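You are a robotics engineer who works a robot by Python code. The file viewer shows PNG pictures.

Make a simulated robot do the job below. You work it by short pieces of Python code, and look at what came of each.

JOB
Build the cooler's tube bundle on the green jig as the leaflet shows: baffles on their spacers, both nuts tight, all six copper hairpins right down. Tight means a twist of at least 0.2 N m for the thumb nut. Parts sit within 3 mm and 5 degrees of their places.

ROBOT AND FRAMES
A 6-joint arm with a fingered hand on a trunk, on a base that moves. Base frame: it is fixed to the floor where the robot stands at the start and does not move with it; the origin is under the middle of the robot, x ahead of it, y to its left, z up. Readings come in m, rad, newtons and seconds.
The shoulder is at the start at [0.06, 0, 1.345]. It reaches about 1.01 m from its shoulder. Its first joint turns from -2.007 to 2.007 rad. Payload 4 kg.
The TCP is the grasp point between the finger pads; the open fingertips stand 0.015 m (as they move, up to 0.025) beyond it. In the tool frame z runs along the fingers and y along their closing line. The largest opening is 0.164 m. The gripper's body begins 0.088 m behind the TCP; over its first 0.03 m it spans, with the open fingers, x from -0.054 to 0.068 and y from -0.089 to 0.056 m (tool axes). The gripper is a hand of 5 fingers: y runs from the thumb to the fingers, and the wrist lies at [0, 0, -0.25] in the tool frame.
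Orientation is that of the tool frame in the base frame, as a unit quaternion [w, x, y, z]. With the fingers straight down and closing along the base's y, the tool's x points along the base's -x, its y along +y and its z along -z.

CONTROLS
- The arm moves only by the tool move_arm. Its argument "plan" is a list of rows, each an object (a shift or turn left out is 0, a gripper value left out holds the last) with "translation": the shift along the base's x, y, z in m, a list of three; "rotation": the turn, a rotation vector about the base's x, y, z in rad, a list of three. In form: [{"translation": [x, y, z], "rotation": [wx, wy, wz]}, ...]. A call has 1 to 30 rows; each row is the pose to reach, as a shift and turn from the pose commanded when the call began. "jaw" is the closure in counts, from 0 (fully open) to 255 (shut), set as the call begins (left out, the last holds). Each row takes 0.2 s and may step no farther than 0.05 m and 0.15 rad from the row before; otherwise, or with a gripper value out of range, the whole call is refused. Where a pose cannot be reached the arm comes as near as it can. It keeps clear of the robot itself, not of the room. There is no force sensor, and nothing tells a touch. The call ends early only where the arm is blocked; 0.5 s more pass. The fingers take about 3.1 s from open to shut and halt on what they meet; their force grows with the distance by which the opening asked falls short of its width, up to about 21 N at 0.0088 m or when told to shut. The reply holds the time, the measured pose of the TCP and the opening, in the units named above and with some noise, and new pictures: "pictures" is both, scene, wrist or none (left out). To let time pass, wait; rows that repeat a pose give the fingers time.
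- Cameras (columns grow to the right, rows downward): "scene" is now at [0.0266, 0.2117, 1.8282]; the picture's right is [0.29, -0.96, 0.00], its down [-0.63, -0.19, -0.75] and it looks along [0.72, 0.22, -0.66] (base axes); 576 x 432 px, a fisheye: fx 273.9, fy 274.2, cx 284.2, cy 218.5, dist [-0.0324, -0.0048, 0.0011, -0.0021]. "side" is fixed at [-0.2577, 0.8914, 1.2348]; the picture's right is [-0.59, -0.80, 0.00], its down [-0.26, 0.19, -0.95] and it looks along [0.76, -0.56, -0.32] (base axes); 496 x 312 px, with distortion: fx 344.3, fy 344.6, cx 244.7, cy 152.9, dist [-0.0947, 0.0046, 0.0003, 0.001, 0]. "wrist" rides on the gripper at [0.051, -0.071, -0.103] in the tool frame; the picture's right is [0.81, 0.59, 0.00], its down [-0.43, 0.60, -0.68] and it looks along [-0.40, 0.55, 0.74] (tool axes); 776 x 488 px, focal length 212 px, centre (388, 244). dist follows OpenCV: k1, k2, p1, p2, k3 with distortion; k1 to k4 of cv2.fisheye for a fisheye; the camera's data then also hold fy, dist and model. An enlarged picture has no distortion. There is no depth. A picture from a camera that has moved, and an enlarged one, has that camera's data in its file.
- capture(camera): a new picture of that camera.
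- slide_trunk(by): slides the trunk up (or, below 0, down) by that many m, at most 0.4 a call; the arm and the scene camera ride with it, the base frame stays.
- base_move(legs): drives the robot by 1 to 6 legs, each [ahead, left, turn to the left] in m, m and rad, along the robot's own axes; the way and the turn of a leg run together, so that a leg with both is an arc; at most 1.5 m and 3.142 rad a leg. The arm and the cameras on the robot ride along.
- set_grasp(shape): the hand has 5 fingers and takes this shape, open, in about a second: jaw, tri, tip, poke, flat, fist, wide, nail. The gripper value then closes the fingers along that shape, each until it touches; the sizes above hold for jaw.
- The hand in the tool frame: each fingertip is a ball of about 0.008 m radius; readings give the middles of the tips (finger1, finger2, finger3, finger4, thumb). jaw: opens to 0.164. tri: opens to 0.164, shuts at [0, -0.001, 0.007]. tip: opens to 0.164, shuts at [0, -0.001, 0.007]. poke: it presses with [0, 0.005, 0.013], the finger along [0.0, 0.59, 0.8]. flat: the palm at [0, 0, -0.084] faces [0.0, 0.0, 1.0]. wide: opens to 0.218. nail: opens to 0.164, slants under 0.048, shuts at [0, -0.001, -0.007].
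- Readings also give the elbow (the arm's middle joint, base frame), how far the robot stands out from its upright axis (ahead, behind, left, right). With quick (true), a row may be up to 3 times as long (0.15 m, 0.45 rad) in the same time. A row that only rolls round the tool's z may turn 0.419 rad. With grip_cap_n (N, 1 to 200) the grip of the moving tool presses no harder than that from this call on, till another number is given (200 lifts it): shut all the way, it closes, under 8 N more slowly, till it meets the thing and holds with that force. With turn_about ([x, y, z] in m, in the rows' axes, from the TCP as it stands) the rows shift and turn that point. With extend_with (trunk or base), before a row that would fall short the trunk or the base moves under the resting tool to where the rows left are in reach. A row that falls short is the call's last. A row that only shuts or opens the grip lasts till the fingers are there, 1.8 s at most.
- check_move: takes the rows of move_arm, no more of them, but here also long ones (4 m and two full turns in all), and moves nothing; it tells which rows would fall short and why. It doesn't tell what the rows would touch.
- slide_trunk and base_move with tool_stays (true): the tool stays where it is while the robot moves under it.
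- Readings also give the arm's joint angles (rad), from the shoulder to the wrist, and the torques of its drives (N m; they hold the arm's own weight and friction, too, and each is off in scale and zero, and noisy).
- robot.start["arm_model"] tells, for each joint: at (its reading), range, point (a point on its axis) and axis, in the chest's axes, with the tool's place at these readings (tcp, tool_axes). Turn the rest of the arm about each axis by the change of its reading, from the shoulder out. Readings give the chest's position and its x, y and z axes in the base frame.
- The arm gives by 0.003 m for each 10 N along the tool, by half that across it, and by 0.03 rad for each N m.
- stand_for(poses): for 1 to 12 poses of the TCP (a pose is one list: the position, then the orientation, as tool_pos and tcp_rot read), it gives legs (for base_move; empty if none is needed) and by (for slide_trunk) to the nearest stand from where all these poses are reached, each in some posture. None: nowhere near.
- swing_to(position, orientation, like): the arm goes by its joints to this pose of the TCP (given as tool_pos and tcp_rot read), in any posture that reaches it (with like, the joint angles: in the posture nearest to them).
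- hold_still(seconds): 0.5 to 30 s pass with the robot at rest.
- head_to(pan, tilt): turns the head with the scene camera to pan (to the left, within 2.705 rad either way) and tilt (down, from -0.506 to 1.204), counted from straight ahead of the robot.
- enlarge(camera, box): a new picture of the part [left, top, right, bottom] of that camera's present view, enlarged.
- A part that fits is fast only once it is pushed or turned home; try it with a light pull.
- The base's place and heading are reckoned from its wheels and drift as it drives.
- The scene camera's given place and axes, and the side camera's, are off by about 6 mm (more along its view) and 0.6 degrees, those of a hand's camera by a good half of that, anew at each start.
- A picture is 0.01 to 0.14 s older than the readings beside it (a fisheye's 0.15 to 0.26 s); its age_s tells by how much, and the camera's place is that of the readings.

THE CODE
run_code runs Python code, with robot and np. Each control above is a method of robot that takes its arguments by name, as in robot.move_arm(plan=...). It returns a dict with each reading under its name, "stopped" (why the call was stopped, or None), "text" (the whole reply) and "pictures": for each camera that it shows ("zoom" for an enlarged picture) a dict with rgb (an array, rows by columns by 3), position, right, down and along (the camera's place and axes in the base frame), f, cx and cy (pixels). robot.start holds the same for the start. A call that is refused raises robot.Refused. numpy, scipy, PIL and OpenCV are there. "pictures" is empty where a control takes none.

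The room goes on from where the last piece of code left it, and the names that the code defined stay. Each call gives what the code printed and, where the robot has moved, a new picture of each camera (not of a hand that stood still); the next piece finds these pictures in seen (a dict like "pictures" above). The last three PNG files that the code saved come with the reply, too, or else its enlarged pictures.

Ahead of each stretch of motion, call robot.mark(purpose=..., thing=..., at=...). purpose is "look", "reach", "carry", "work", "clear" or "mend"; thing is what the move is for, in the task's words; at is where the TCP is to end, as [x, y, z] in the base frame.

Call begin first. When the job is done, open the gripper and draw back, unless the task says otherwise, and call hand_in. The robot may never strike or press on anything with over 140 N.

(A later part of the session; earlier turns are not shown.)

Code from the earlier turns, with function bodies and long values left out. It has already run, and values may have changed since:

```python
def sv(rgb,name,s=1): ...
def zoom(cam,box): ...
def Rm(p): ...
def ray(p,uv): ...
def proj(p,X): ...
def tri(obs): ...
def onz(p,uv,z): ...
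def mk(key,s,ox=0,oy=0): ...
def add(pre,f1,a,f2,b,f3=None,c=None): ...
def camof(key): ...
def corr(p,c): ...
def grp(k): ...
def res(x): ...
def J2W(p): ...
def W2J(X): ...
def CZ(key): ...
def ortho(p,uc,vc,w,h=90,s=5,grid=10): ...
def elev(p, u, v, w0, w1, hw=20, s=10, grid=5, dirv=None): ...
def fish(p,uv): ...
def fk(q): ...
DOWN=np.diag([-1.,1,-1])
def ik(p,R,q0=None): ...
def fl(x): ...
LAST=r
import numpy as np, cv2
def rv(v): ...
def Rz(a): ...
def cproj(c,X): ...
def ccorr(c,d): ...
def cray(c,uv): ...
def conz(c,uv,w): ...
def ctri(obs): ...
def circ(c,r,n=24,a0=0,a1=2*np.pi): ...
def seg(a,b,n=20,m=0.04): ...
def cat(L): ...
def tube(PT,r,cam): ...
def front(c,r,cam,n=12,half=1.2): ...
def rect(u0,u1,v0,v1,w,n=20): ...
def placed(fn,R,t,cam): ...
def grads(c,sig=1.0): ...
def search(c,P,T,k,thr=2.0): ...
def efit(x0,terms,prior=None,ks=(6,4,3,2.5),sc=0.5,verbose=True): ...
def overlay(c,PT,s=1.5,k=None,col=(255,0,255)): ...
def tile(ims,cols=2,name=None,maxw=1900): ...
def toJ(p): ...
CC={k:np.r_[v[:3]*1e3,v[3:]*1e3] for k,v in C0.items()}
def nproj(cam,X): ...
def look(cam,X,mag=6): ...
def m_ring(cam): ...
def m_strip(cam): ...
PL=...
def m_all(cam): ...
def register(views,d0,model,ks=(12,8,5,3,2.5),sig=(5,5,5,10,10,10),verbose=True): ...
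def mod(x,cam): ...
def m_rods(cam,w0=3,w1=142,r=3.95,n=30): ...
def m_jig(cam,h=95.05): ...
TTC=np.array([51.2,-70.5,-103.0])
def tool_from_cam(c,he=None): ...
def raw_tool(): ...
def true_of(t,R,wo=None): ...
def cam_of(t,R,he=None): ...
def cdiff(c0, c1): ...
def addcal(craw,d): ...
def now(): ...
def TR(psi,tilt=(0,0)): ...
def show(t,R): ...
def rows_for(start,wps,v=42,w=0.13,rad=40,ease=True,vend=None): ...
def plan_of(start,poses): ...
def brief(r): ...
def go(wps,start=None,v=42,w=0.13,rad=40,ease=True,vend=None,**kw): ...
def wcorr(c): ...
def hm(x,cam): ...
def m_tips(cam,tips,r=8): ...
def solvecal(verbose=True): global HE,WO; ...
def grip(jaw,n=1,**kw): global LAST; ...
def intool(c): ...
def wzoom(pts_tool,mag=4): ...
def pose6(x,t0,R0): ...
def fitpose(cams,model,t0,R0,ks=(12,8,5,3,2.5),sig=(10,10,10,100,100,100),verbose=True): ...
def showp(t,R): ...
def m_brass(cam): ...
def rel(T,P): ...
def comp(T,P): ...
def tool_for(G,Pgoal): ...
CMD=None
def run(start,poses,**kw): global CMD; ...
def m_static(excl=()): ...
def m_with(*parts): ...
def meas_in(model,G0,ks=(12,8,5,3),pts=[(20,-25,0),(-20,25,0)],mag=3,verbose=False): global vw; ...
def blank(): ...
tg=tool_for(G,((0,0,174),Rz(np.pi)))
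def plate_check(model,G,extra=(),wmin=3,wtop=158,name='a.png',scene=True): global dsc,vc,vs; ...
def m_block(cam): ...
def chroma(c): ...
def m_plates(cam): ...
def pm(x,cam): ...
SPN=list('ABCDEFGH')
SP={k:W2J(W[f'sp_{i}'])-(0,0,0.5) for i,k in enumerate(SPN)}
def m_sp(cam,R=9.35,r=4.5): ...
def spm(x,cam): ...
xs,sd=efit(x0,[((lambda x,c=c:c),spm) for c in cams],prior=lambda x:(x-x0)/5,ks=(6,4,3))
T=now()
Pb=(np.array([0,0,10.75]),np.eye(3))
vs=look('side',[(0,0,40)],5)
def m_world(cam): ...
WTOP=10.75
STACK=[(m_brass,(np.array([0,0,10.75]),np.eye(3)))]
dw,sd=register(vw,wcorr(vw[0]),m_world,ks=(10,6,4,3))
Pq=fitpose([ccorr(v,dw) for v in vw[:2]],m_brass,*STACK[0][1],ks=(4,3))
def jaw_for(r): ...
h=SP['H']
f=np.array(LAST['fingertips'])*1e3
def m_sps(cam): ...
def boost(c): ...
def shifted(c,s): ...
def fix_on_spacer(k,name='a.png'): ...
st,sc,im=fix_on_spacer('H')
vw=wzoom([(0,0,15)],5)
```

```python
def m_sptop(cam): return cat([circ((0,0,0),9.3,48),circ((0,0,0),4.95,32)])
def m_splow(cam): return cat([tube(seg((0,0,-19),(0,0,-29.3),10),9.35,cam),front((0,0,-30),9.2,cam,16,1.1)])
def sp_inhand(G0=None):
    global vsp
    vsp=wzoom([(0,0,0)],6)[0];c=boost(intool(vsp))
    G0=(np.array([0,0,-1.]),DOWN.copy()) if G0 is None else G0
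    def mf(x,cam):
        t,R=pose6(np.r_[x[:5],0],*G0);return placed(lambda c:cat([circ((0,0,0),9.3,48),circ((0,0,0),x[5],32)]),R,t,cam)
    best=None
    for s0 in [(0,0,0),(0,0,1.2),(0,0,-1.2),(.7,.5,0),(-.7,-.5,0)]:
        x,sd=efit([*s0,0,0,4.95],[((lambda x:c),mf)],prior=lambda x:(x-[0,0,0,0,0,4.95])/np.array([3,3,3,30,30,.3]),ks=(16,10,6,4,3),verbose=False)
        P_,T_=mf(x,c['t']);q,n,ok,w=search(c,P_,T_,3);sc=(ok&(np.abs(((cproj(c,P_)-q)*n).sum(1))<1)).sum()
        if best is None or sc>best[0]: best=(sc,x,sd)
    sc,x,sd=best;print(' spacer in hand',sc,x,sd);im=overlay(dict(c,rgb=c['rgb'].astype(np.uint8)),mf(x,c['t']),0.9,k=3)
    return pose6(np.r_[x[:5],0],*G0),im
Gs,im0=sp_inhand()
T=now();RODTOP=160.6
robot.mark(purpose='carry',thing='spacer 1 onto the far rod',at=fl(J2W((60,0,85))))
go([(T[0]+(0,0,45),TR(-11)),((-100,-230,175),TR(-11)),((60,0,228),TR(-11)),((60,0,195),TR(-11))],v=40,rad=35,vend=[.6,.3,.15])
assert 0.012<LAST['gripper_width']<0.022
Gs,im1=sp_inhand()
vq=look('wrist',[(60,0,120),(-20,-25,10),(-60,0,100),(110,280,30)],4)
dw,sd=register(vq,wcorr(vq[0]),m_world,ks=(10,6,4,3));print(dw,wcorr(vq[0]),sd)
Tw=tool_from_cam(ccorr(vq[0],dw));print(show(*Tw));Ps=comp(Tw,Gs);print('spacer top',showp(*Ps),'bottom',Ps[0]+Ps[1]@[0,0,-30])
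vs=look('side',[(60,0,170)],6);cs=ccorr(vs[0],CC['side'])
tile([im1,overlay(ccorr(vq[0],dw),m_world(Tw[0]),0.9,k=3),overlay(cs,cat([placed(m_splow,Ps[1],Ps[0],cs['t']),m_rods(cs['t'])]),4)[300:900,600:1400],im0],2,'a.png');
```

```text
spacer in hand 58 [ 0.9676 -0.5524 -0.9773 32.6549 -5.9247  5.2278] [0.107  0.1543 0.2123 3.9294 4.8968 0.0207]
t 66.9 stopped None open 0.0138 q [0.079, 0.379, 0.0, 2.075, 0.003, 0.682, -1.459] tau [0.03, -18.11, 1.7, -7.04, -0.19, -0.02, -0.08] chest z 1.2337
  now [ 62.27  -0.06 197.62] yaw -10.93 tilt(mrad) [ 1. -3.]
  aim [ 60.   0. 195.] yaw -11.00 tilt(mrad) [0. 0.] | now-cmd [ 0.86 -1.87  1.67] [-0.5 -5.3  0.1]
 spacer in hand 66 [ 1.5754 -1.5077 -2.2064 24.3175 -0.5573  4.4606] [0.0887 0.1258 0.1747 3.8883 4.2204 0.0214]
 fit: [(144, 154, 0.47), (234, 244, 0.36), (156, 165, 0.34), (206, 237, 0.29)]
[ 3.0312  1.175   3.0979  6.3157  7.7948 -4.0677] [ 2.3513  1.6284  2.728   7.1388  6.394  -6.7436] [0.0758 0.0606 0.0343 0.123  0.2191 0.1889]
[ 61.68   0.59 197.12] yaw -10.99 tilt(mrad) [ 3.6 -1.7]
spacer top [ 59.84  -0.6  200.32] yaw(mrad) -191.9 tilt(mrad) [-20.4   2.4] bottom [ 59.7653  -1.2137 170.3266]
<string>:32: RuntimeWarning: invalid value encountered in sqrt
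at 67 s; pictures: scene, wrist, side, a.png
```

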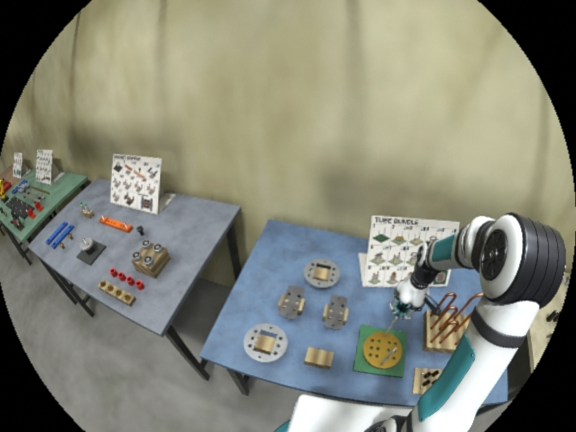

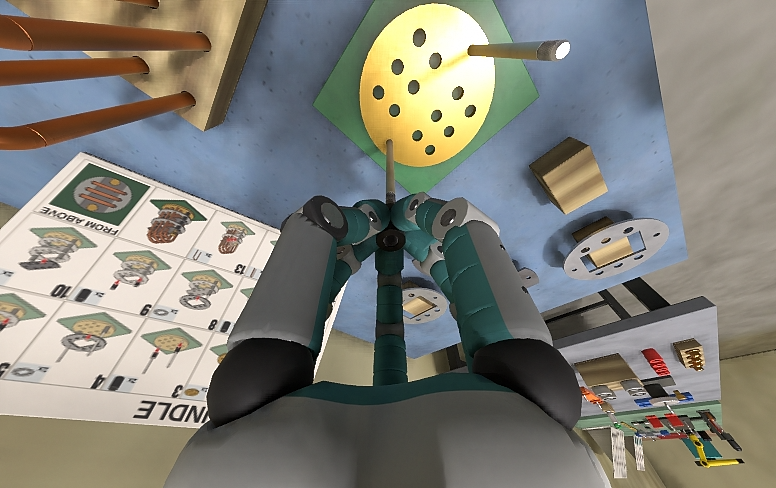

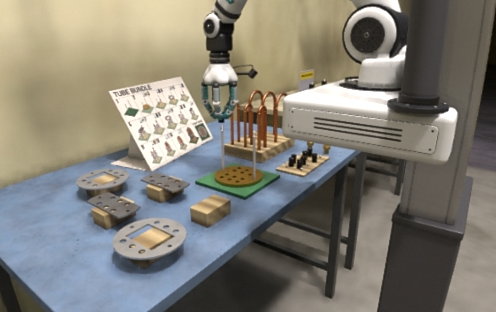

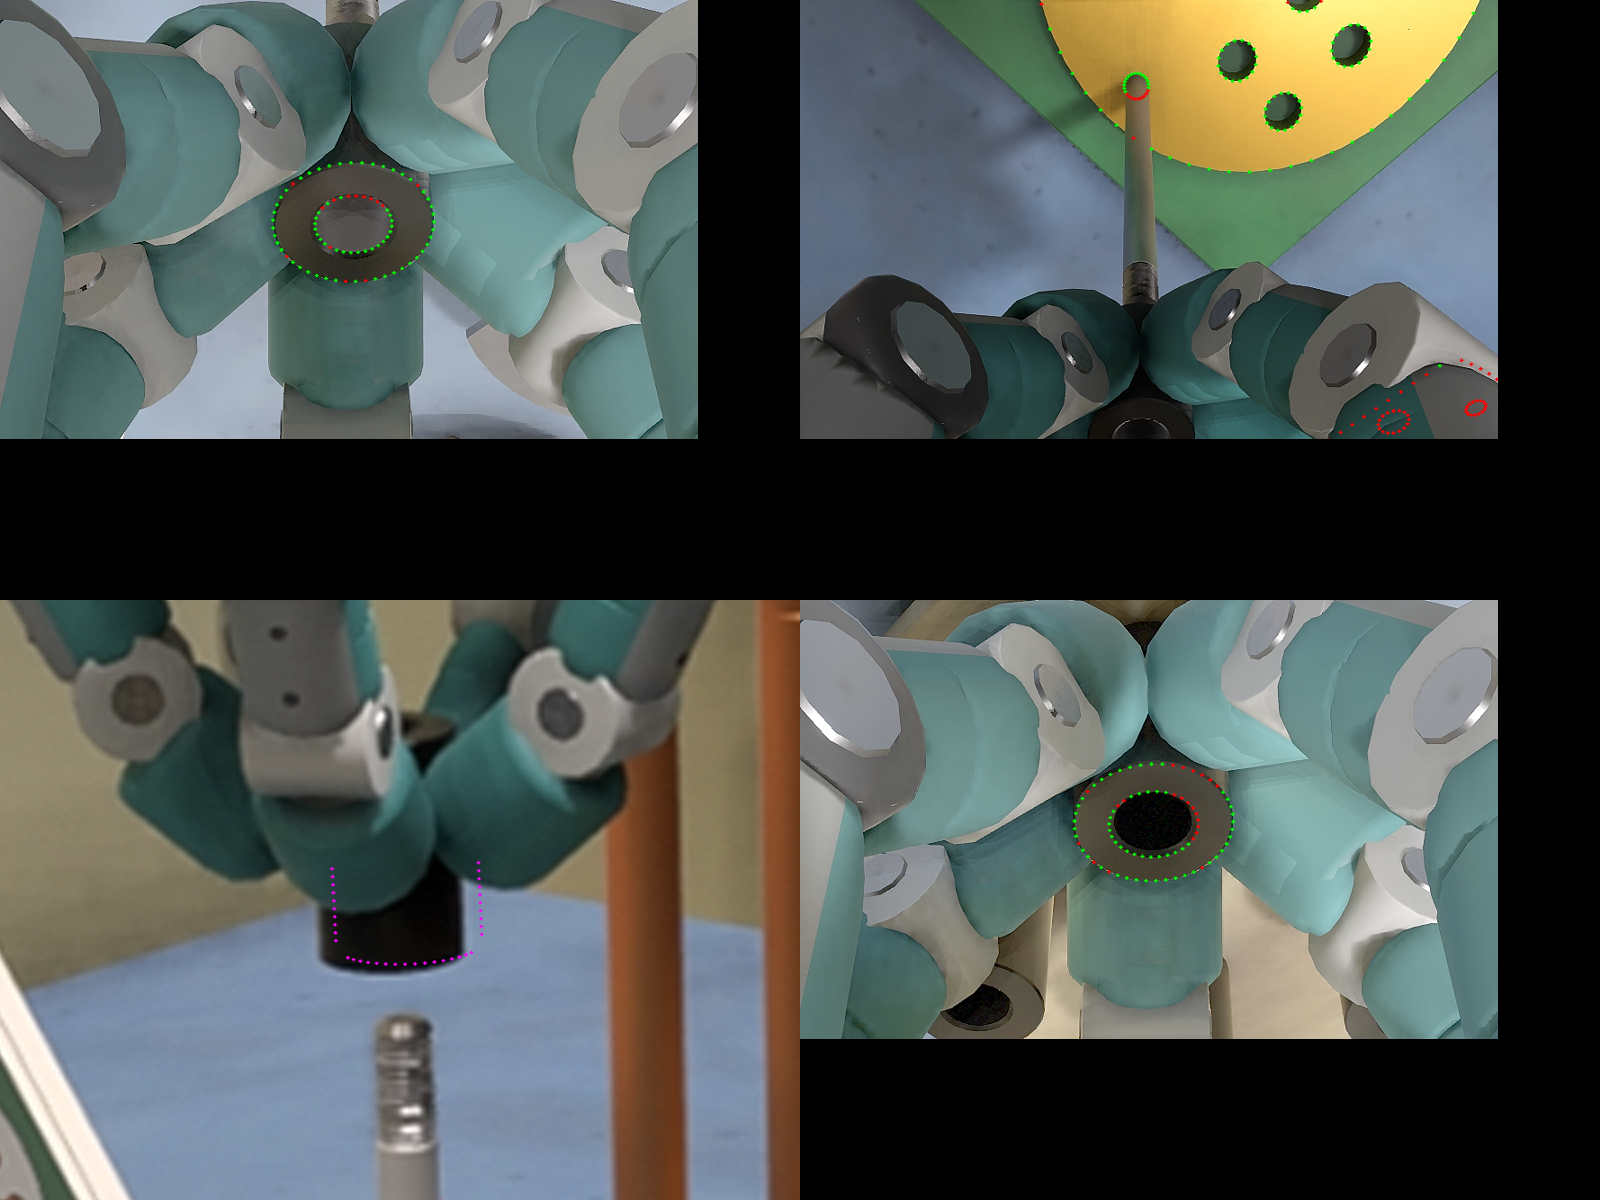

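```python
def sp_joint(u,name='a.png',vis=True):
    """pose of the held spacer in the jig frame from hand and side cameras"""
    vq=look('wrist',[(u,0,120),(0,-20,WTOP),(-u,0,120),(110,280,30)],4)
    dw,sd=register(vq,wcorr(vq[0]),m_world,ks=(10,6,4,3,2.5),sig=(2,2,2,3,3,3));Tw=tool_from_cam(ccorr(vq[0],dw));T=now()
    print(' tool by hand camera',show(*Tw),'minus reading',Tw[0]-T[0])
    vt=wzoom([(0,0,0)],6)[0];ct=boost(ccorr(vt,dw))
    cs=ccorr(look('side',[Tw[0]-(0,0,25)],6)[0],CC['side'])
    t0=Tw[0]+Tw[1]@np.array([0,0,-0.5]);R0=Tw[1]@DOWN
    def top(x,cam):
        t,R=pose6(np.r_[x[:5],0],t0,R0);return placed(lambda c:circ((0,0,0),x[5],60),R,t,cam)
    def low(x,cam):
        t,R=pose6(np.r_[x[:5],0],t0,R0);return placed(lambda c:cat([tube(seg((0,0,-21),(0,0,-29),10),x[6],c),front((0,0,-30),x[6]-.2,c,20,1.1)]),R,t,cam)
    x0=np.array([0,0,0,0,0,9.15,9.3]);best=None
    for s0 in [(0,0,0),(0,0,1.2),(0,0,-1.2),(.8,.6,0),(-.8,-.6,0)]:
        x,sd=efit(np.r_[s0,x0[3:]],[((lambda x:ct),top),((lambda x:cs),low)],prior=lambda x:(x-x0)/np.array([3,3,3,12,12,.2,.2]),ks=(12,8,5,3),verbose=False)
        sc=0
        for c,mf in((ct,top),(cs,low)):
            P_,T_=mf(x,c['t']);q,n,ok,w=search(c,P_,T_,3);sc+=(ok&(np.abs(((cproj(c,P_)-q)*n).sum(1))<1)).sum()
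        if best is None or sc>best[0]: best=(sc,x,sd)
    sc,x,sd=best;t,R=pose6(np.r_[x[:5],0],t0,R0);bot=t+R@[0,0,-30]
    print(' score',sc,'x',np.round(x,2),'top',np.round(t,2),'bottom',np.round(bot,2))
    if vis:
        p=cproj(cs,bot);a=overlay(cs,cat([low(x,cs['t']),m_rods(cs['t'],100,158)]),4,k=3);px,py=int(p[0]*4),int(p[1]*4)
        tile([overlay(dict(ct,rgb=ct['rgb'].astype(np.uint8)),top(x,ct['t']),1,k=3)[60:430,190:590],a[max(0,py-170):py+200,max(0,px-200):px+200],overlay(ccorr(vq[0],dw),m_world(ccorr(vq[0],dw)['t']),1,k=3)[:370,190:590]],3,name)
    return Tw,(t,R),bot,sc
Tw,Ps,bot,sc=sp_joint(60)
vq=look('wrist',[(0,-20,WTOP),(-60,0,120)],4);dw2=cdiff(vq[0],cam_of(*Tw))
tile([overlay(ccorr(v,dw2),m_world(ccorr(v,dw2)['t']),1.2,k=3) for v in vq],2,'b.png');
```

```text
fit: [(144, 153, 0.45), (281, 285, 0.34), (131, 143, 0.41), (210, 224, 0.25)]
 tool by hand camera [ 61.68   0.67 197.27] yaw -10.99 tilt(mrad) [ 3.1 -1.7] minus reading [-0.5896  0.726  -0.3524]
 score 89 x [ -0.74  -0.12   1.07 -12.44  -5.77   9.43   9.14] top [ 60.94   0.55 198.84] bottom [ 61.17   0.27 168.85]
at 67 s; pictures: a.png, b.png
```

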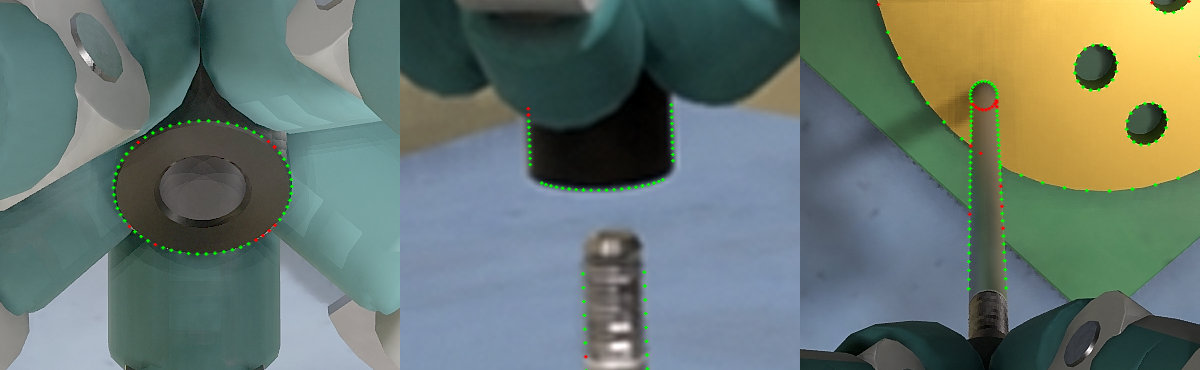

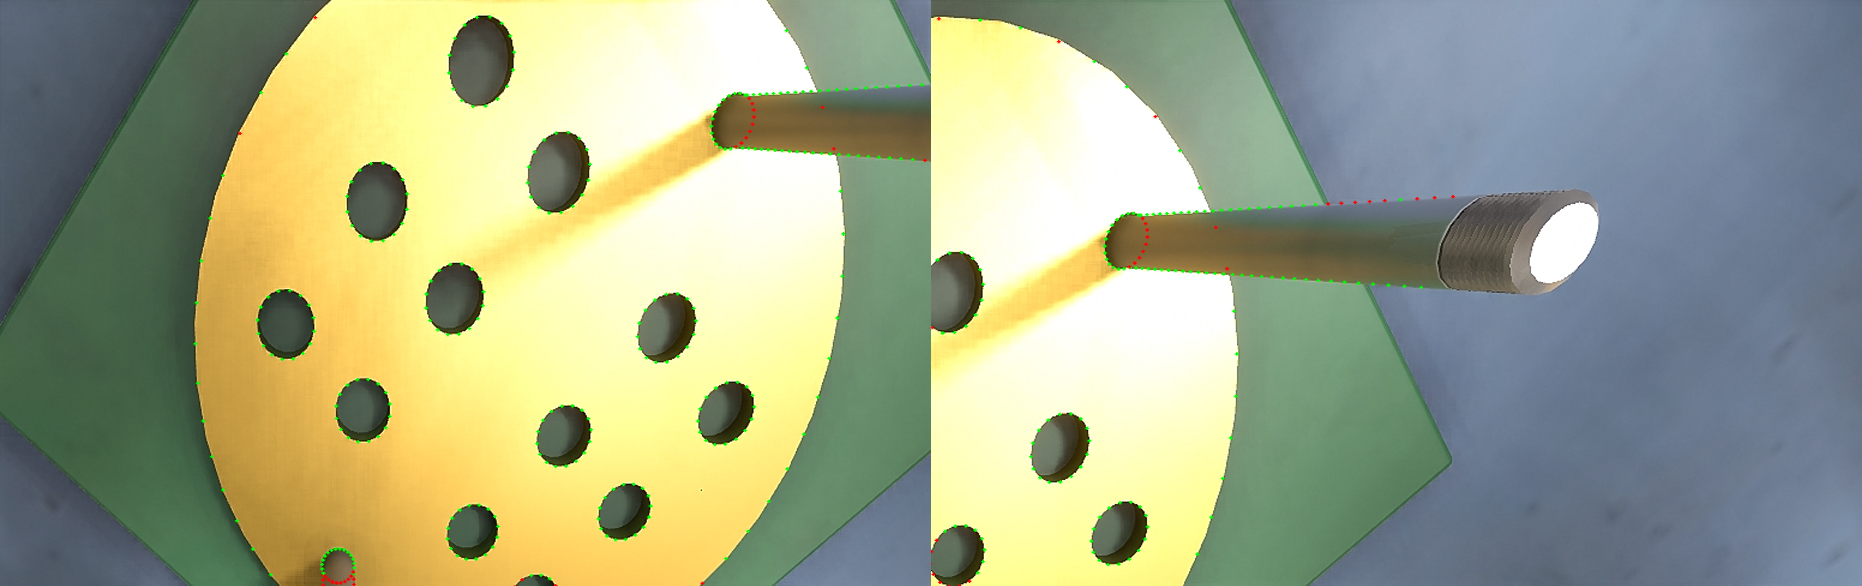

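```python
T=now();dl=np.r_[np.array([60,0])-bot[:2],0];gap=bot[2]-RODTOP
run(T,[(T[0]+dl+(0,0,-z),T[1]) for z in (gap*.3,gap*.7,gap+1,gap+5,gap+10,gap+16)])
Gs2,im=sp_inhand()
vs=look('side',[(60,0,160)],6)
tile([im,cv2.resize(vs[0]['rgb'],None,fx=1.5,fy=1.5)],2,'a.png');
```

```text
t 68.5 stopped None open 0.0138 q [0.077, 0.431, 0.0, 2.082, 0.003, 0.625, -1.457] tau [-1.23, -17.8, 1.82, -6.75, -0.14, 0.01, -0.01] chest z 1.2338
  now [ 61.07   1.34 171.57] yaw -10.94 tilt(mrad) [ 2.6 -3.8]
  aim [ 61.1   -0.33 173.38] yaw -10.93 tilt(mrad) [ 1. -3.] | now-cmd [ 0.83 -0.2  -0.14] [ 1.1 -6.1 -0. ]
 spacer in hand 62 [ 1.5588 -1.5381 -2.2173 26.2613  3.9406  4.4308] [0.0859 0.1235 0.1717 3.8259 3.9241 0.0211]
at 68 s; pictures: scene, wrist, side, a.png
```

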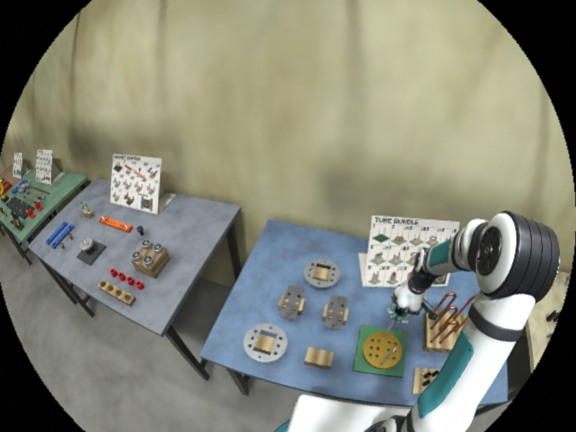

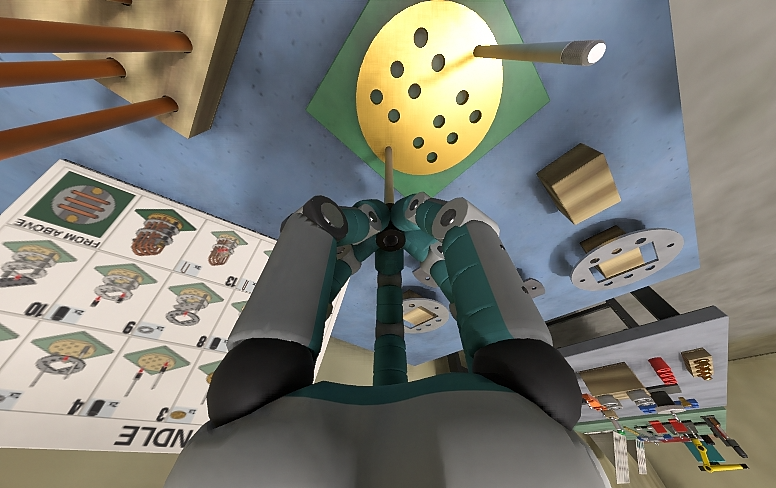

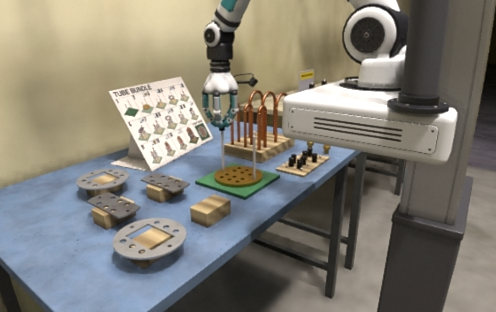

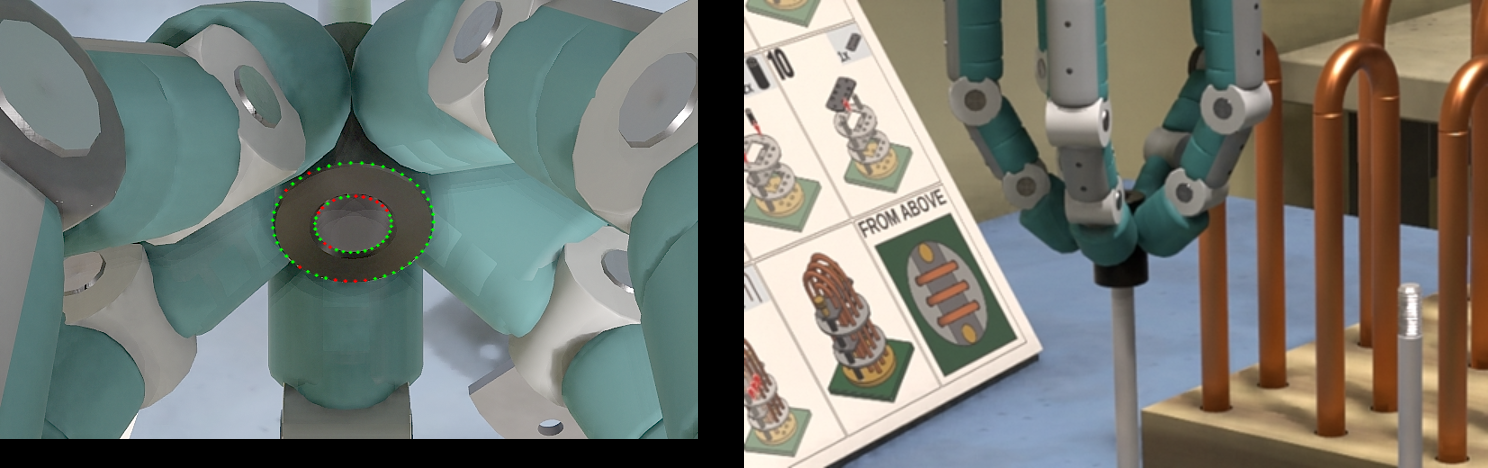

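```python
T=now();go([(T[0]*(1,1,0)+(0,0,84),T[1])],v=25)
robot.mark(purpose='clear',thing='spacer 1',at=fl(J2W((60,0,200))))
grip(jaw_for(22.5))
SPused={'H':SP.pop('H')}
def clearance(k,others,psi,r=21.5,depth=7.0):
    m=99
    for o in others:
        d=SP[o][:2]-SP[k][:2]
        for j in range(5):
            a=np.radians(-90+psi+72*j);e=np.array([np.cos(a),np.sin(a)])
            s=np.linspace(0,16,9);P_=(r+s)[:,None]*e;hz=np.maximum(s-depth,0)
            dr=np.maximum(np.linalg.norm(P_-d,axis=1)-9.3,0);m=min(m,(np.hypot(dr,hz)-8.5).min())
    return m
import itertools,functools
@functools.lru_cache(None)
def bestyaw(k,others):
    ps=np.arange(-60,12,1.);c=np.array([clearance(k,others,p) for p in ps]);c2=np.minimum(c,7)-0.003*np.abs(ps+5);i=c2.argmax();return ps[i],c[i]
res=[]
for perm in itertools.permutations('ABEF'):
    order=('D','G','C')+perm;cl=[bestyaw(k,tuple(sorted(order[i+1:]))) for i,k in enumerate(order)];res.append((min(c for _,c in cl),order,cl))
res.sort(key=lambda r:-r[0])
for r_ in res[:4]: print(round(r_[0],1),r_[1],[(a,round(b,1)) for a,b in r_[2]])
vs=look('side',[(30,0,50)],5);sv(vs[0]['rgb'],'a.png',1.6)
```

```text
t 70.1 stopped None open 0.0138 q [0.077, 0.639, 0.0, 2.056, 0.005, 0.443, -1.459] tau [-1.1, -20.48, 1.45, -4.52, -0.05, 0.09, -0.03] chest z 1.2337
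  now [61.13  1.   84.97] yaw -11.01 tilt(mrad) [ 2.4 -2.4]
  aim [61.07  1.34 84.  ] yaw -10.94 tilt(mrad) [ 2.6 -3.8] | now-cmd [ 0.89 -0.55  0.83] [ 0.9 -4.7 -1.2]
t 71.6 stopped None open 0.0283 q [0.077, 0.637, 0.0, 2.056, 0.005, 0.445, -1.459] tau [-0.37, -19.89, 1.75, -4.98, -0.2, 0.07, -0.07] chest z 1.2337
  tips [[20.8, -7.1, 6.9], [14.9, 18.1, 5.5], [-13.1, 17.3, 5.5], [-22.6, -6.7, 5.5], [0.2, -21.8, 6.9]] r [22.  23.4 21.7 23.6 21.8]
0.6 ('D', 'G', 'C', 'E', 'A', 'B', 'F') [(np.float64(0.0), np.float64(5.4)), (np.float64(-26.0), np.float64(6.3)), (np.float64(0.0), np.float64(7.3)), (np.float64(-21.0), np.float64(0.8)), (np.float64(-18.0), np.float64(0.6)), (np.float64(-48.0), np.float64(2.9)), (np.float64(-5.0), np.int64(99))]
0.6 ('D', 'G', 'C', 'E', 'A', 'F', 'B') [(np.float64(0.0), np.float64(5.4)), (np.float64(-26.0), np.float64(6.3)), (np.float64(0.0), np.float64(7.3)), (np.float64(-21.0), np.float64(0.8)), (np.float64(-18.0), np.float64(0.6)), (np.float64(-12.0), np.float64(2.9)), (np.float64(-5.0), np.int64(99))]
0.5 ('D', 'G', 'C', 'E', 'F', 'A', 'B') [(np.float64(0.0), np.float64(5.4)), (np.float64(-26.0), np.float64(6.3)), (np.float64(0.0), np.float64(7.3)), (np.float64(-21.0), np.float64(0.8)), (np.float64(-17.0), np.float64(0.5)), (np.float64(-21.0), np.float64(2.4)), (np.float64(-5.0), np.int64(99))]
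0.5 ('D', 'G', 'C', 'E', 'F', 'B', 'A') [(np.float64(0.0), np.float64(5.4)), (np.float64(-26.0), np.float64(6.3)), (np.float64(0.0), np.float64(7.3)), (np.float64(-21.0), np.float64(0.8)), (np.float64(-17.0), np.float64(0.5)), (np.float64(-57.0), np.float64(2.4)), (np.float64(-5.0), np.int64(99))]
at 72 s; pictures: scene, wrist, side, a.png
```

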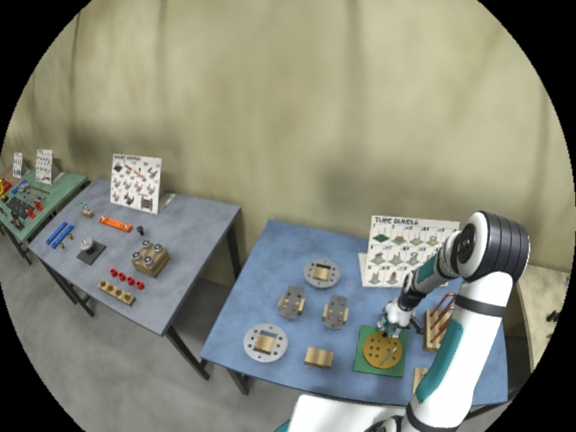

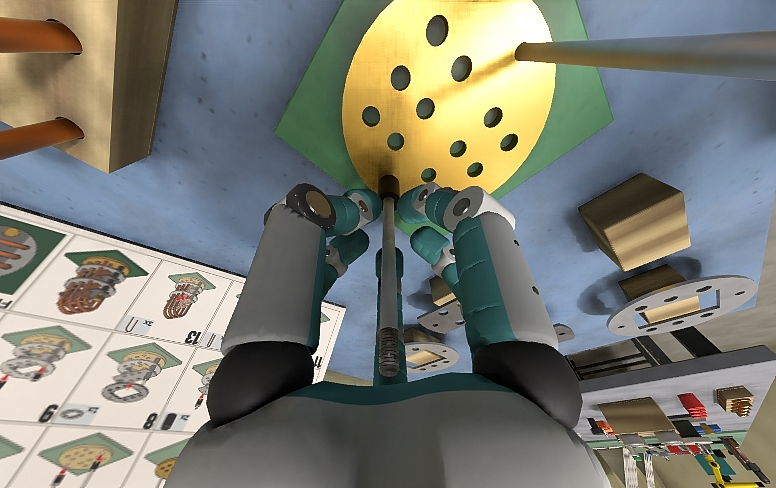

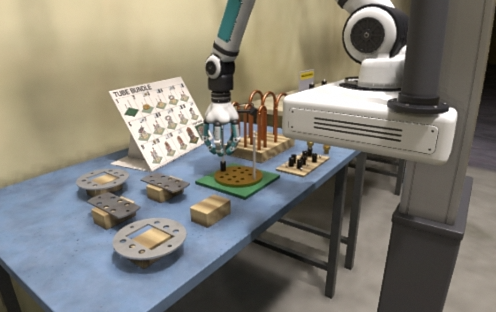

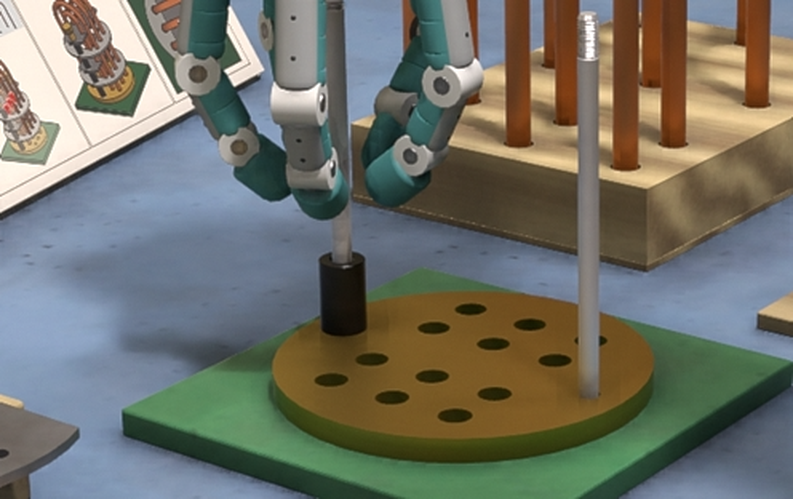

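```python
OFF=np.array([0.5,-1.3,0.7]);OFFR=np.array([-0.0,-0.004,0])
def est(): return CMD[0]+OFF,rv(OFFR)@CMD[1]
def pick_spacer(k,psi,via,n,r=22.5,depth=7.5):
    global IM
    h=SP[k];robot.mark(purpose='reach',thing=f'spacer {n}',at=fl(J2W(h)))
    kw={} if abs(LAST['gripper_width']*500+8.1-r)<1 else {'jaw':jaw_for(r)}
    go(via+[((h[0],h[1],105),TR(psi)),((h[0],h[1],50),TR(psi))],start=est(),v=42,rad=35,**kw)
    assert LAST['stopped'] is None
    st,sc,IM=fix_on_spacer(k);print(' true',show(*st),'true-cmd',st[0]-CMD[0]);assert sc>35
    wg=26.5-depth+7
    go([((h[0],h[1],41),TR(psi)),((h[0],h[1],wg),TR(psi))],start=st,v=12,rad=4)
    grip(255,grip_cap_n=10);assert 0.012<LAST['gripper_width']<0.018
    SPused[k]=SP.pop(k)
def carry_spacer(u,psi,n,wend,psi2=None):
    global Tw,Ps,bot,sc
    psi2=psi if psi2 is None else psi2
    T=est();robot.mark(purpose='carry',thing=f"spacer {n} onto the {'far' if u>0 else 'near'} rod",at=fl(J2W((u,0,wend))))
    mid=np.array([T[0][0]*.75+u*.25,T[0][1]*.72,175]) if T[0][1]<-250 else np.array([T[0][0]*.85+u*.15,T[0][1]*.85,185])
    go([(T[0]+(0,0,45),TR(psi)),(mid,TR((psi+psi2)/2)),((u,0,226),TR(psi2)),((u,0,194),TR(psi2))],start=T,v=40,rad=35,vend=[.6,.3,.15])
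    assert LAST['stopped'] is None and 0.012<LAST['gripper_width']<0.018
    Tw,Ps,bot,sc=sp_joint(u);print(' true-cmd',Tw[0]-CMD[0])
pick_spacer('D',0,[((60,0,200),TR(-11)),((-40,-170,195),TR(-5))],2)
carry_spacer(-60,0,2,84)
```

```text
t 75.8 stopped None open 0.0283 q [0.86, 0.737, 0.0, 2.004, 0.007, 0.401, -2.44] tau [-0.74, -21.41, 1.72, -4.42, -0.31, -0.07, 0.0] chest z 1.2328
  now [ -90.21 -314.43   49.64] yaw 0.26 tilt(mrad) [ 1.5 -1.2]
  aim [ -90.17 -315.78   50.  ] yaw 0.00 tilt(mrad) [0. 0.] | now-cmd [0.46 0.05 0.34] [ 2.3 -5.2  4.6]
 spacer fix D 47 [ 0.4044 -1.0543  0.2802]
 true [ -89.8  -315.48   49.92] yaw 0.26 tilt(mrad) [ 1.5 -1.2] true-cmd [ 0.8614 -1.0038  0.6237]
t 76.9 stopped None open 0.0283 q [0.864, 0.801, 0.0, 1.977, 0.007, 0.365, -2.435] tau [0.09, -21.86, 1.69, -4.36, -0.18, -0.09, -0.08] chest z 1.2328
  now [ -91.92 -316.97   25.55] yaw -0.35 tilt(mrad) [ 2.5 -0.1]
  aim [ -90.17 -315.78   26.  ] yaw 0.00 tilt(mrad) [0. 0.] | now-cmd [-0.89 -2.19  0.17] [ 4.7 -5.2 -1.6]
t 78.0 stopped None open 0.015 q [0.864, 0.799, 0.0, 1.977, 0.007, 0.365, -2.435] tau [-0.34, -21.03, 1.66, -4.52, -0.27, -0.07, -0.01] chest z 1.2328
  tips [[14.5, -4.7, 6.3], [10.1, 13.8, 8.1], [-10.2, 14.2, 7.4], [-15.2, -5.3, 7.5], [0.5, -14.6, 5.3]] r [15.2 17.1 17.5 16.1 14.6]
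t 82.0 stopped None open 0.0124 q [0.106, 0.141, 0.0, 2.449, 0.003, 0.55, -1.681] tau [0.03, -12.14, 1.7, -6.42, -0.22, -0.05, -0.06] chest z 1.2351
  now [-58.63  -0.42 192.41] yaw 0.09 tilt(mrad) [ 0.7 -1.8]
  aim [-60.   0. 194.] yaw 0.00 tilt(mrad) [0. 0.] | now-cmd [ 1.87 -1.72 -0.89] [ 0.7 -5.8  1.5]
 fit: [(266, 276, 0.21), (280, 289, 0.21), (155, 166, 0.14), (446, 464, 0.16)]
 tool by hand camera [-59.84  -0.08 192.8 ] yaw 0.15 tilt(mrad) [ 2.3 -0.6] minus reading [-1.2172  0.3428  0.39  ]
 score 86 x [ -0.06  -0.04   0.99 -12.63  16.04   9.34   8.97] top [-59.9   -0.12 194.3 ] bottom [-60.36  -0.43 164.3 ]
 true-cmd [ 0.6563 -1.3787 -0.4967]
at 82 s; pictures: scene, wrist, side, a.png
```

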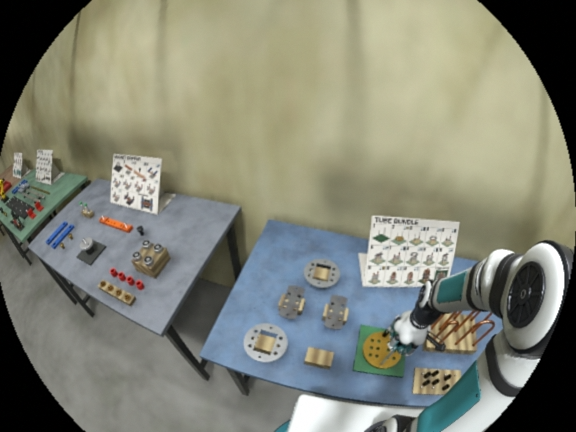

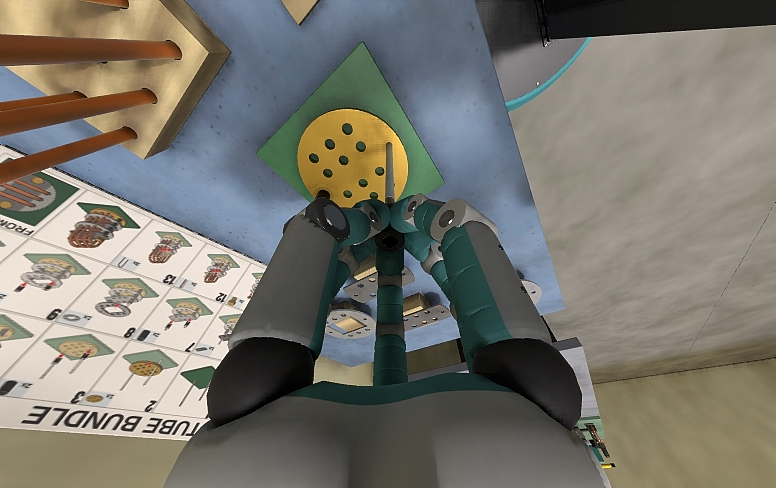

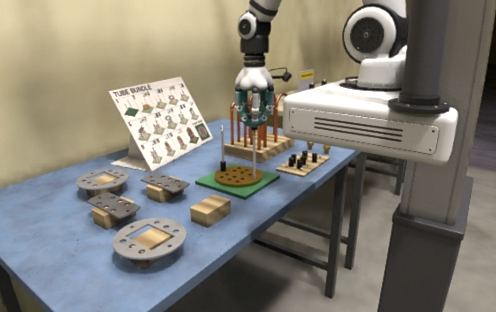

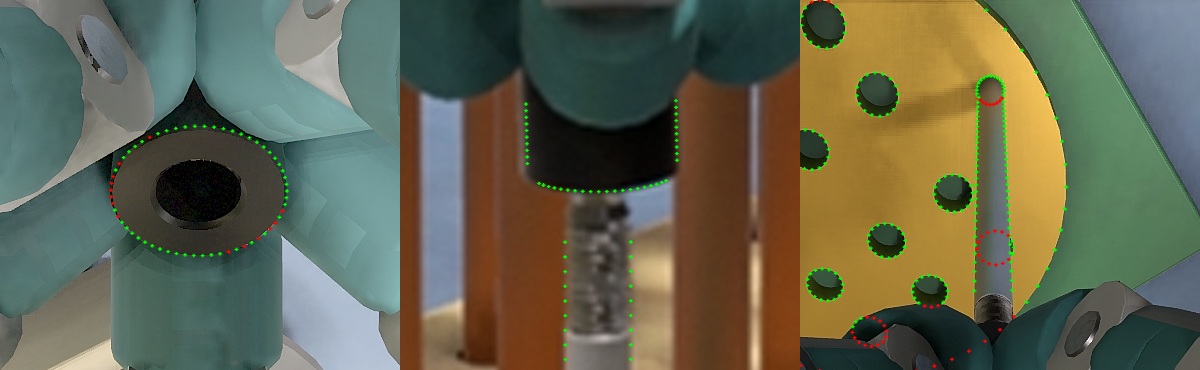

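```python
def insert_spacer(u,wend):
    T=est();dl=np.r_[np.array([u,0])-bot[:2],0];gap=bot[2]-RODTOP;assert np.linalg.norm(dl)<3 and gap>1 and sc>60
    zs=[gap*.5,gap+.5,gap+4,gap+10];tot=Tw[0][2]-wend
    if tot-zs[-1]<3: zs=[z for z in zs if z<tot-2]+[tot]
    else:
        n=max(2,int(np.ceil((tot-zs[-1])/17)));st=np.sin(np.pi*(np.arange(n)+.8)/(n+.4));zs+=list(zs[-1]+np.cumsum(st)/st.sum()*(tot-zs[-1]))
    run(T,[(T[0]+dl+(0,0,-z),T[1]) for z in zs])
    assert LAST['stopped'] is None and abs(now()[0][2]-wend)<2.5 and 0.011<LAST['gripper_width']<0.018
def release_go(wps,jaw,wait=2,**kw):
    T=est();rows=[T]*wait+rows_for(T,wps,**kw);run(T,rows,jaw=jaw);assert LAST['stopped'] is None
insert_spacer(-60,84)
robot.mark(purpose='clear',thing='spacer 2',at=fl(J2W((-60,0,200))))
grip(jaw_for(22.5))
b=np.array(PL['R1'][1]);robot.mark(purpose='reach',thing='first ring baffle',at=fl(J2W(b)))
go([((-60,0,212),TR(0)),((-70,220,200),TR(0)),((b[0],b[1],130),TR(0)),((b[0],b[1],62),TR(0))],start=est(),v=42,rad=35,jaw=0)
def m_ring(cam): return cat([circ((0,0,0),74.85,60),rect(-43,43,-31,31,0,14)]+[circ((u,0,0),4.32,24) for u in(-60,60)]+[circ((u,v,0),6.8,20) for u in(-30,0,30) for v in(-45,45)])
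def fix_on_plate(k,model):
    global vw
    b=np.array(PL[k][1]);T=est();G0=rel(T,(b,np.eye(3)))
    vw=wzoom([G0[0]+(20,-25,0),G0[0]+(-20,25,0)],3);G=fitpose([intool(c) for c in vw],model,*G0,ks=(20,12,8,5,3))
    Tt=tool_for(G,(b,np.eye(3)));print(' true',show(*Tt),'true-cmd',Tt[0]-CMD[0]);return Tt,G
st,G=fix_on_plate('R1',m_ring)
vs=look('side',[(0,0,50)],5)
tile([overlay(intool(vw[0]),placed(m_ring,G[1],G[0],TTC),1,k=3),cv2.resize(vs[0]['rgb'],None,fx=1.5,fy=1.5)],2,'a.png');
```

```text
t 84.3 stopped None open 0.0123 q [0.103, 0.478, 0.0, 2.417, 0.007, 0.244, -1.681] tau [-0.8, -15.27, 1.68, -3.78, -0.14, -0.25, -0.02] chest z 1.2352
  now [-59.82  -0.42  83.35] yaw 0.18 tilt(mrad) [0.6 1.3]
  aim [-59.64   0.43  85.2 ] yaw 0.00 tilt(mrad) [-0. -0.] | now-cmd [ 0.32 -2.16 -1.15] [ 0.6 -2.7  3.2]
t 85.6 stopped None open 0.0286 q [0.101, 0.48, 0.0, 2.417, 0.007, 0.243, -1.679] tau [-0.34, -15.84, 1.61, -3.02, -0.22, 0.09, -0.07] chest z 1.2352
  tips [[21.3, -6.4, 6.3], [13.1, 18.0, 6.8], [-12.6, 17.9, 6.5], [-21.1, -7.7, 5.9], [-0.2, -23.1, 7.1]] r [22.2 22.3 21.9 22.5 23.1]
t 89.6 stopped None open 0.164 q [-0.878, 0.75, 0.0, 1.92, 0.0, 0.468, -0.695] tau [-0.91, -20.85, 1.54, -5.51, -0.17, 0.0, -0.01] chest z 1.2334
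  now [-80.82 411.89  60.39] yaw 0.24 tilt(mrad) [ 1.8 -1.8]
  aim [-79.98 410.5   62.  ] yaw 0.00 tilt(mrad) [0. 0.] | now-cmd [-0.34  0.09 -0.91] [ 1.8 -5.8  4.3]
 fit: [(202, 208, 0.08), (203, 207, 0.08)]
  sd [0.0116 0.0142 0.0239 0.4526 0.4348 0.2514]
 true [-82.12 412.14  60.72] yaw 0.18 tilt(mrad) [ 0.6 -0.8] true-cmd [-1.6453  0.345  -0.5762]
at 90 s; pictures: scene, wrist, side, a.png
```

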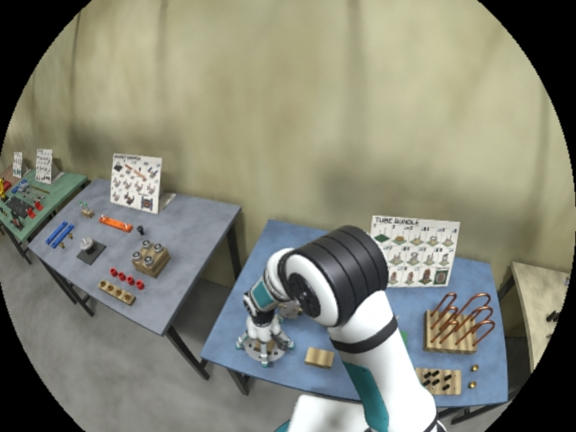

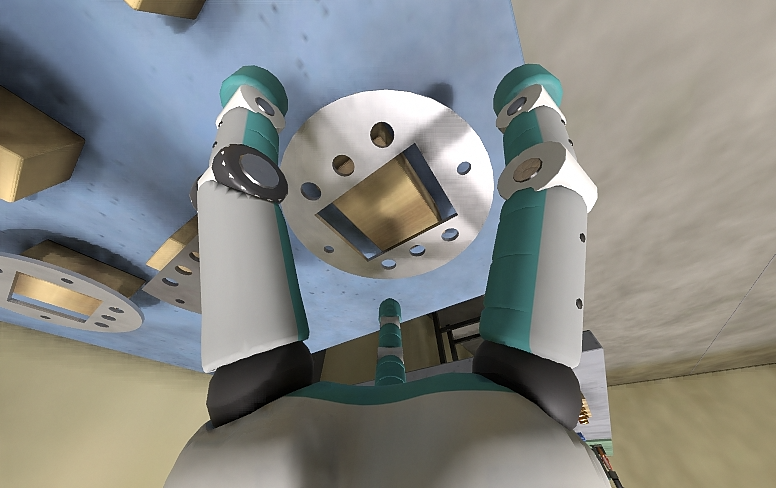

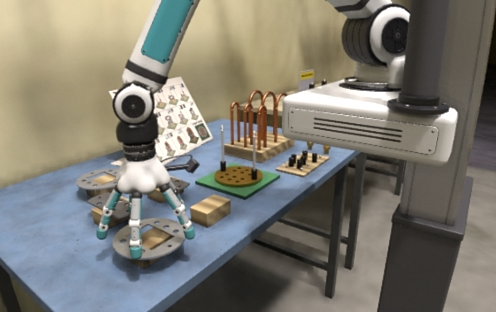

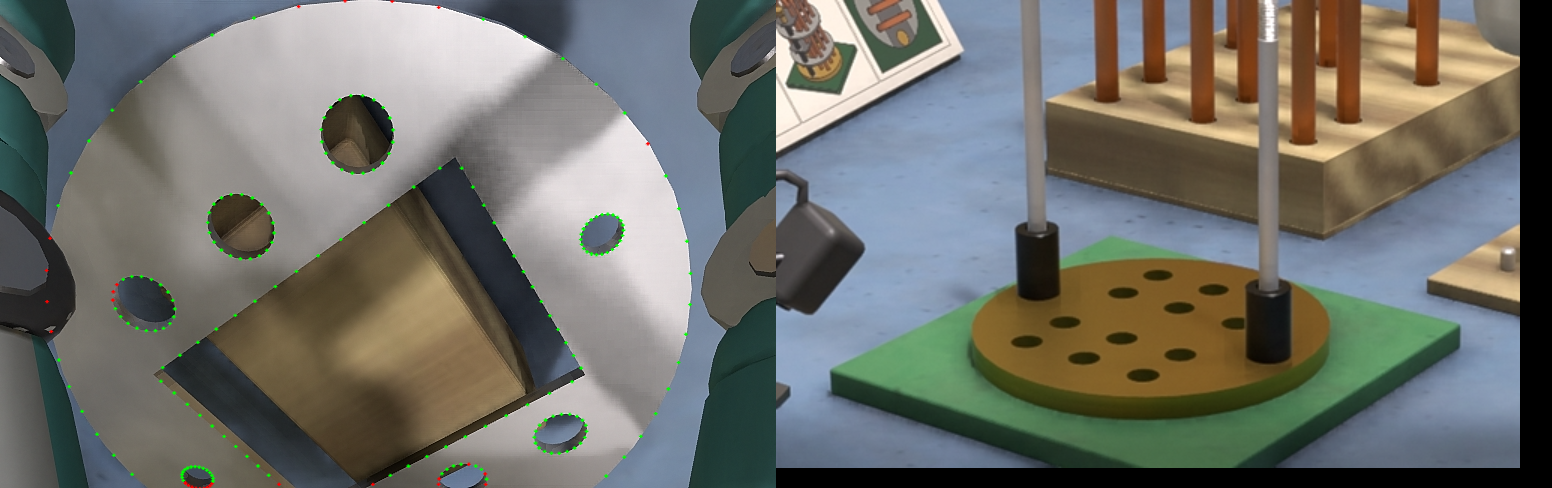

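```python
go([((b[0],b[1],48),TR(0)),((b[0],b[1],33.8),TR(0))],start=st,v=14,rad=4)
grip(255,grip_cap_n=200);assert 0.14<LAST['gripper_width']<0.152
G=meas_in(m_ring,(np.array([0,0,1.0]),DOWN.copy()),ks=(20,12,8,5,3),verbose=True);G0=G
robot.mark(purpose='carry',thing='first ring baffle onto the rods',at=fl(J2W((0,0,46))))
T=est();go([(T[0]+(0,-2,30),T[1])],start=T,v=14,vend=[.8,.5])
G=meas_in(m_ring,G0);assert abs(G[0][2]-G0[0][2])<0.6
PL.pop('R1')
tg=tool_for(G,((0,0,169.5),np.eye(3)));print(show(*tg))
go([((-70,350,150),tg[1]),((-35,150,196),tg[1]),(tg[0]+(0,0,26),tg[1]),tg],start=est(),v=28,rad=20,vend=[.6,.3,.15])
assert 0.14<LAST['gripper_width']<0.152
G=meas_in(m_ring,G0)
def m_world_low(cam): return cat([placed(PL[k][0],np.eye(3),np.array(PL[k][1],float),cam) for k in PL]+[placed(mm,P_[1],P_[0],cam) for mm,P_ in STACK[-1:]])
print('by command',showp(*comp(est(),G)))
T,P0,P1=plate_check(m_ring,G,wmin=45)
```

```text
t 90.8 stopped None open 0.164 q [-0.873, 0.817, 0.0, 1.895, 0.0, 0.428, -0.691] tau [-0.78, -22.36, 1.57, -4.9, -0.29, -0.01, -0.01] chest z 1.2333
  now [-79.52 409.1   32.74] yaw -0.42 tilt(mrad) [-0.5  1.8]
  aim [-79.98 410.5   33.8 ] yaw 0.00 tilt(mrad) [0. 0.] | now-cmd [-1.19 -1.05 -1.63] [ 0.  -3.  -4.3]
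t 93.2 stopped None open 0.1448 q [-0.873, 0.813, 0.0, 1.899, -0.002, 0.428, -0.689] tau [0.17, -23.83, 1.74, -5.32, -0.13, 0.0, -0.07] chest z 1.2333
  tips [[73.1, -24.5, 6.8], [47.0, 63.5, 7.3], [-47.3, 65.0, 7.6], [-76.6, -26.4, 6.5], [0.0, -79.1, 8.2]] r [77.1 79.  80.4 81.  79.1]
 fit: [(158, 162, 0.06), (181, 186, 0.06)]
  sd [0.0118 0.0155 0.0215 0.3739 0.3848 0.2565]
   in hand [-0.96  0.2   0.02] rot [-8.7  0.5 -2.1] world [-77.78 409.86  32.82] yaw(mrad) -5.0 tilt(mrad) [7.6 1.4]
t 94.3 stopped None open 0.1397 q [-0.869, 0.735, 0.0, 1.932, 0.0, 0.471, -0.696] tau [0.19, -23.39, 1.77, -6.24, -0.19, 0.18, -0.08] chest z 1.2333
  now [-78.28 407.67  65.09] yaw -0.38 tilt(mrad) [-0.5 -1.1]
  aim [-77.83 406.85  65.08] yaw -0.18 tilt(mrad) [-0.6  0.8] | now-cmd [ 0.05 -0.48  0.72] [ 0.1 -5.9 -3.5]
   in hand [-2.66  0.87 -1.33] rot [ 0.9 16.4 24.5] world [-75.62 408.53  66.43] yaw(mrad) -29.1 tilt(mrad) [ 7.7 15.6]
Traceback (most recent call last):
  File "code41", line 7, in <module>
    G=meas_in(m_ring,G0);assert abs(G[0][2]-G0[0][2])<0.6
                                ^^^^^^^^^^^^^^^^^^^^^^^^^
AssertionError
at 94 s; pictures: scene, wrist, side, 364_zoom.png, 369_zoom.png, 370_zoom.png
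```

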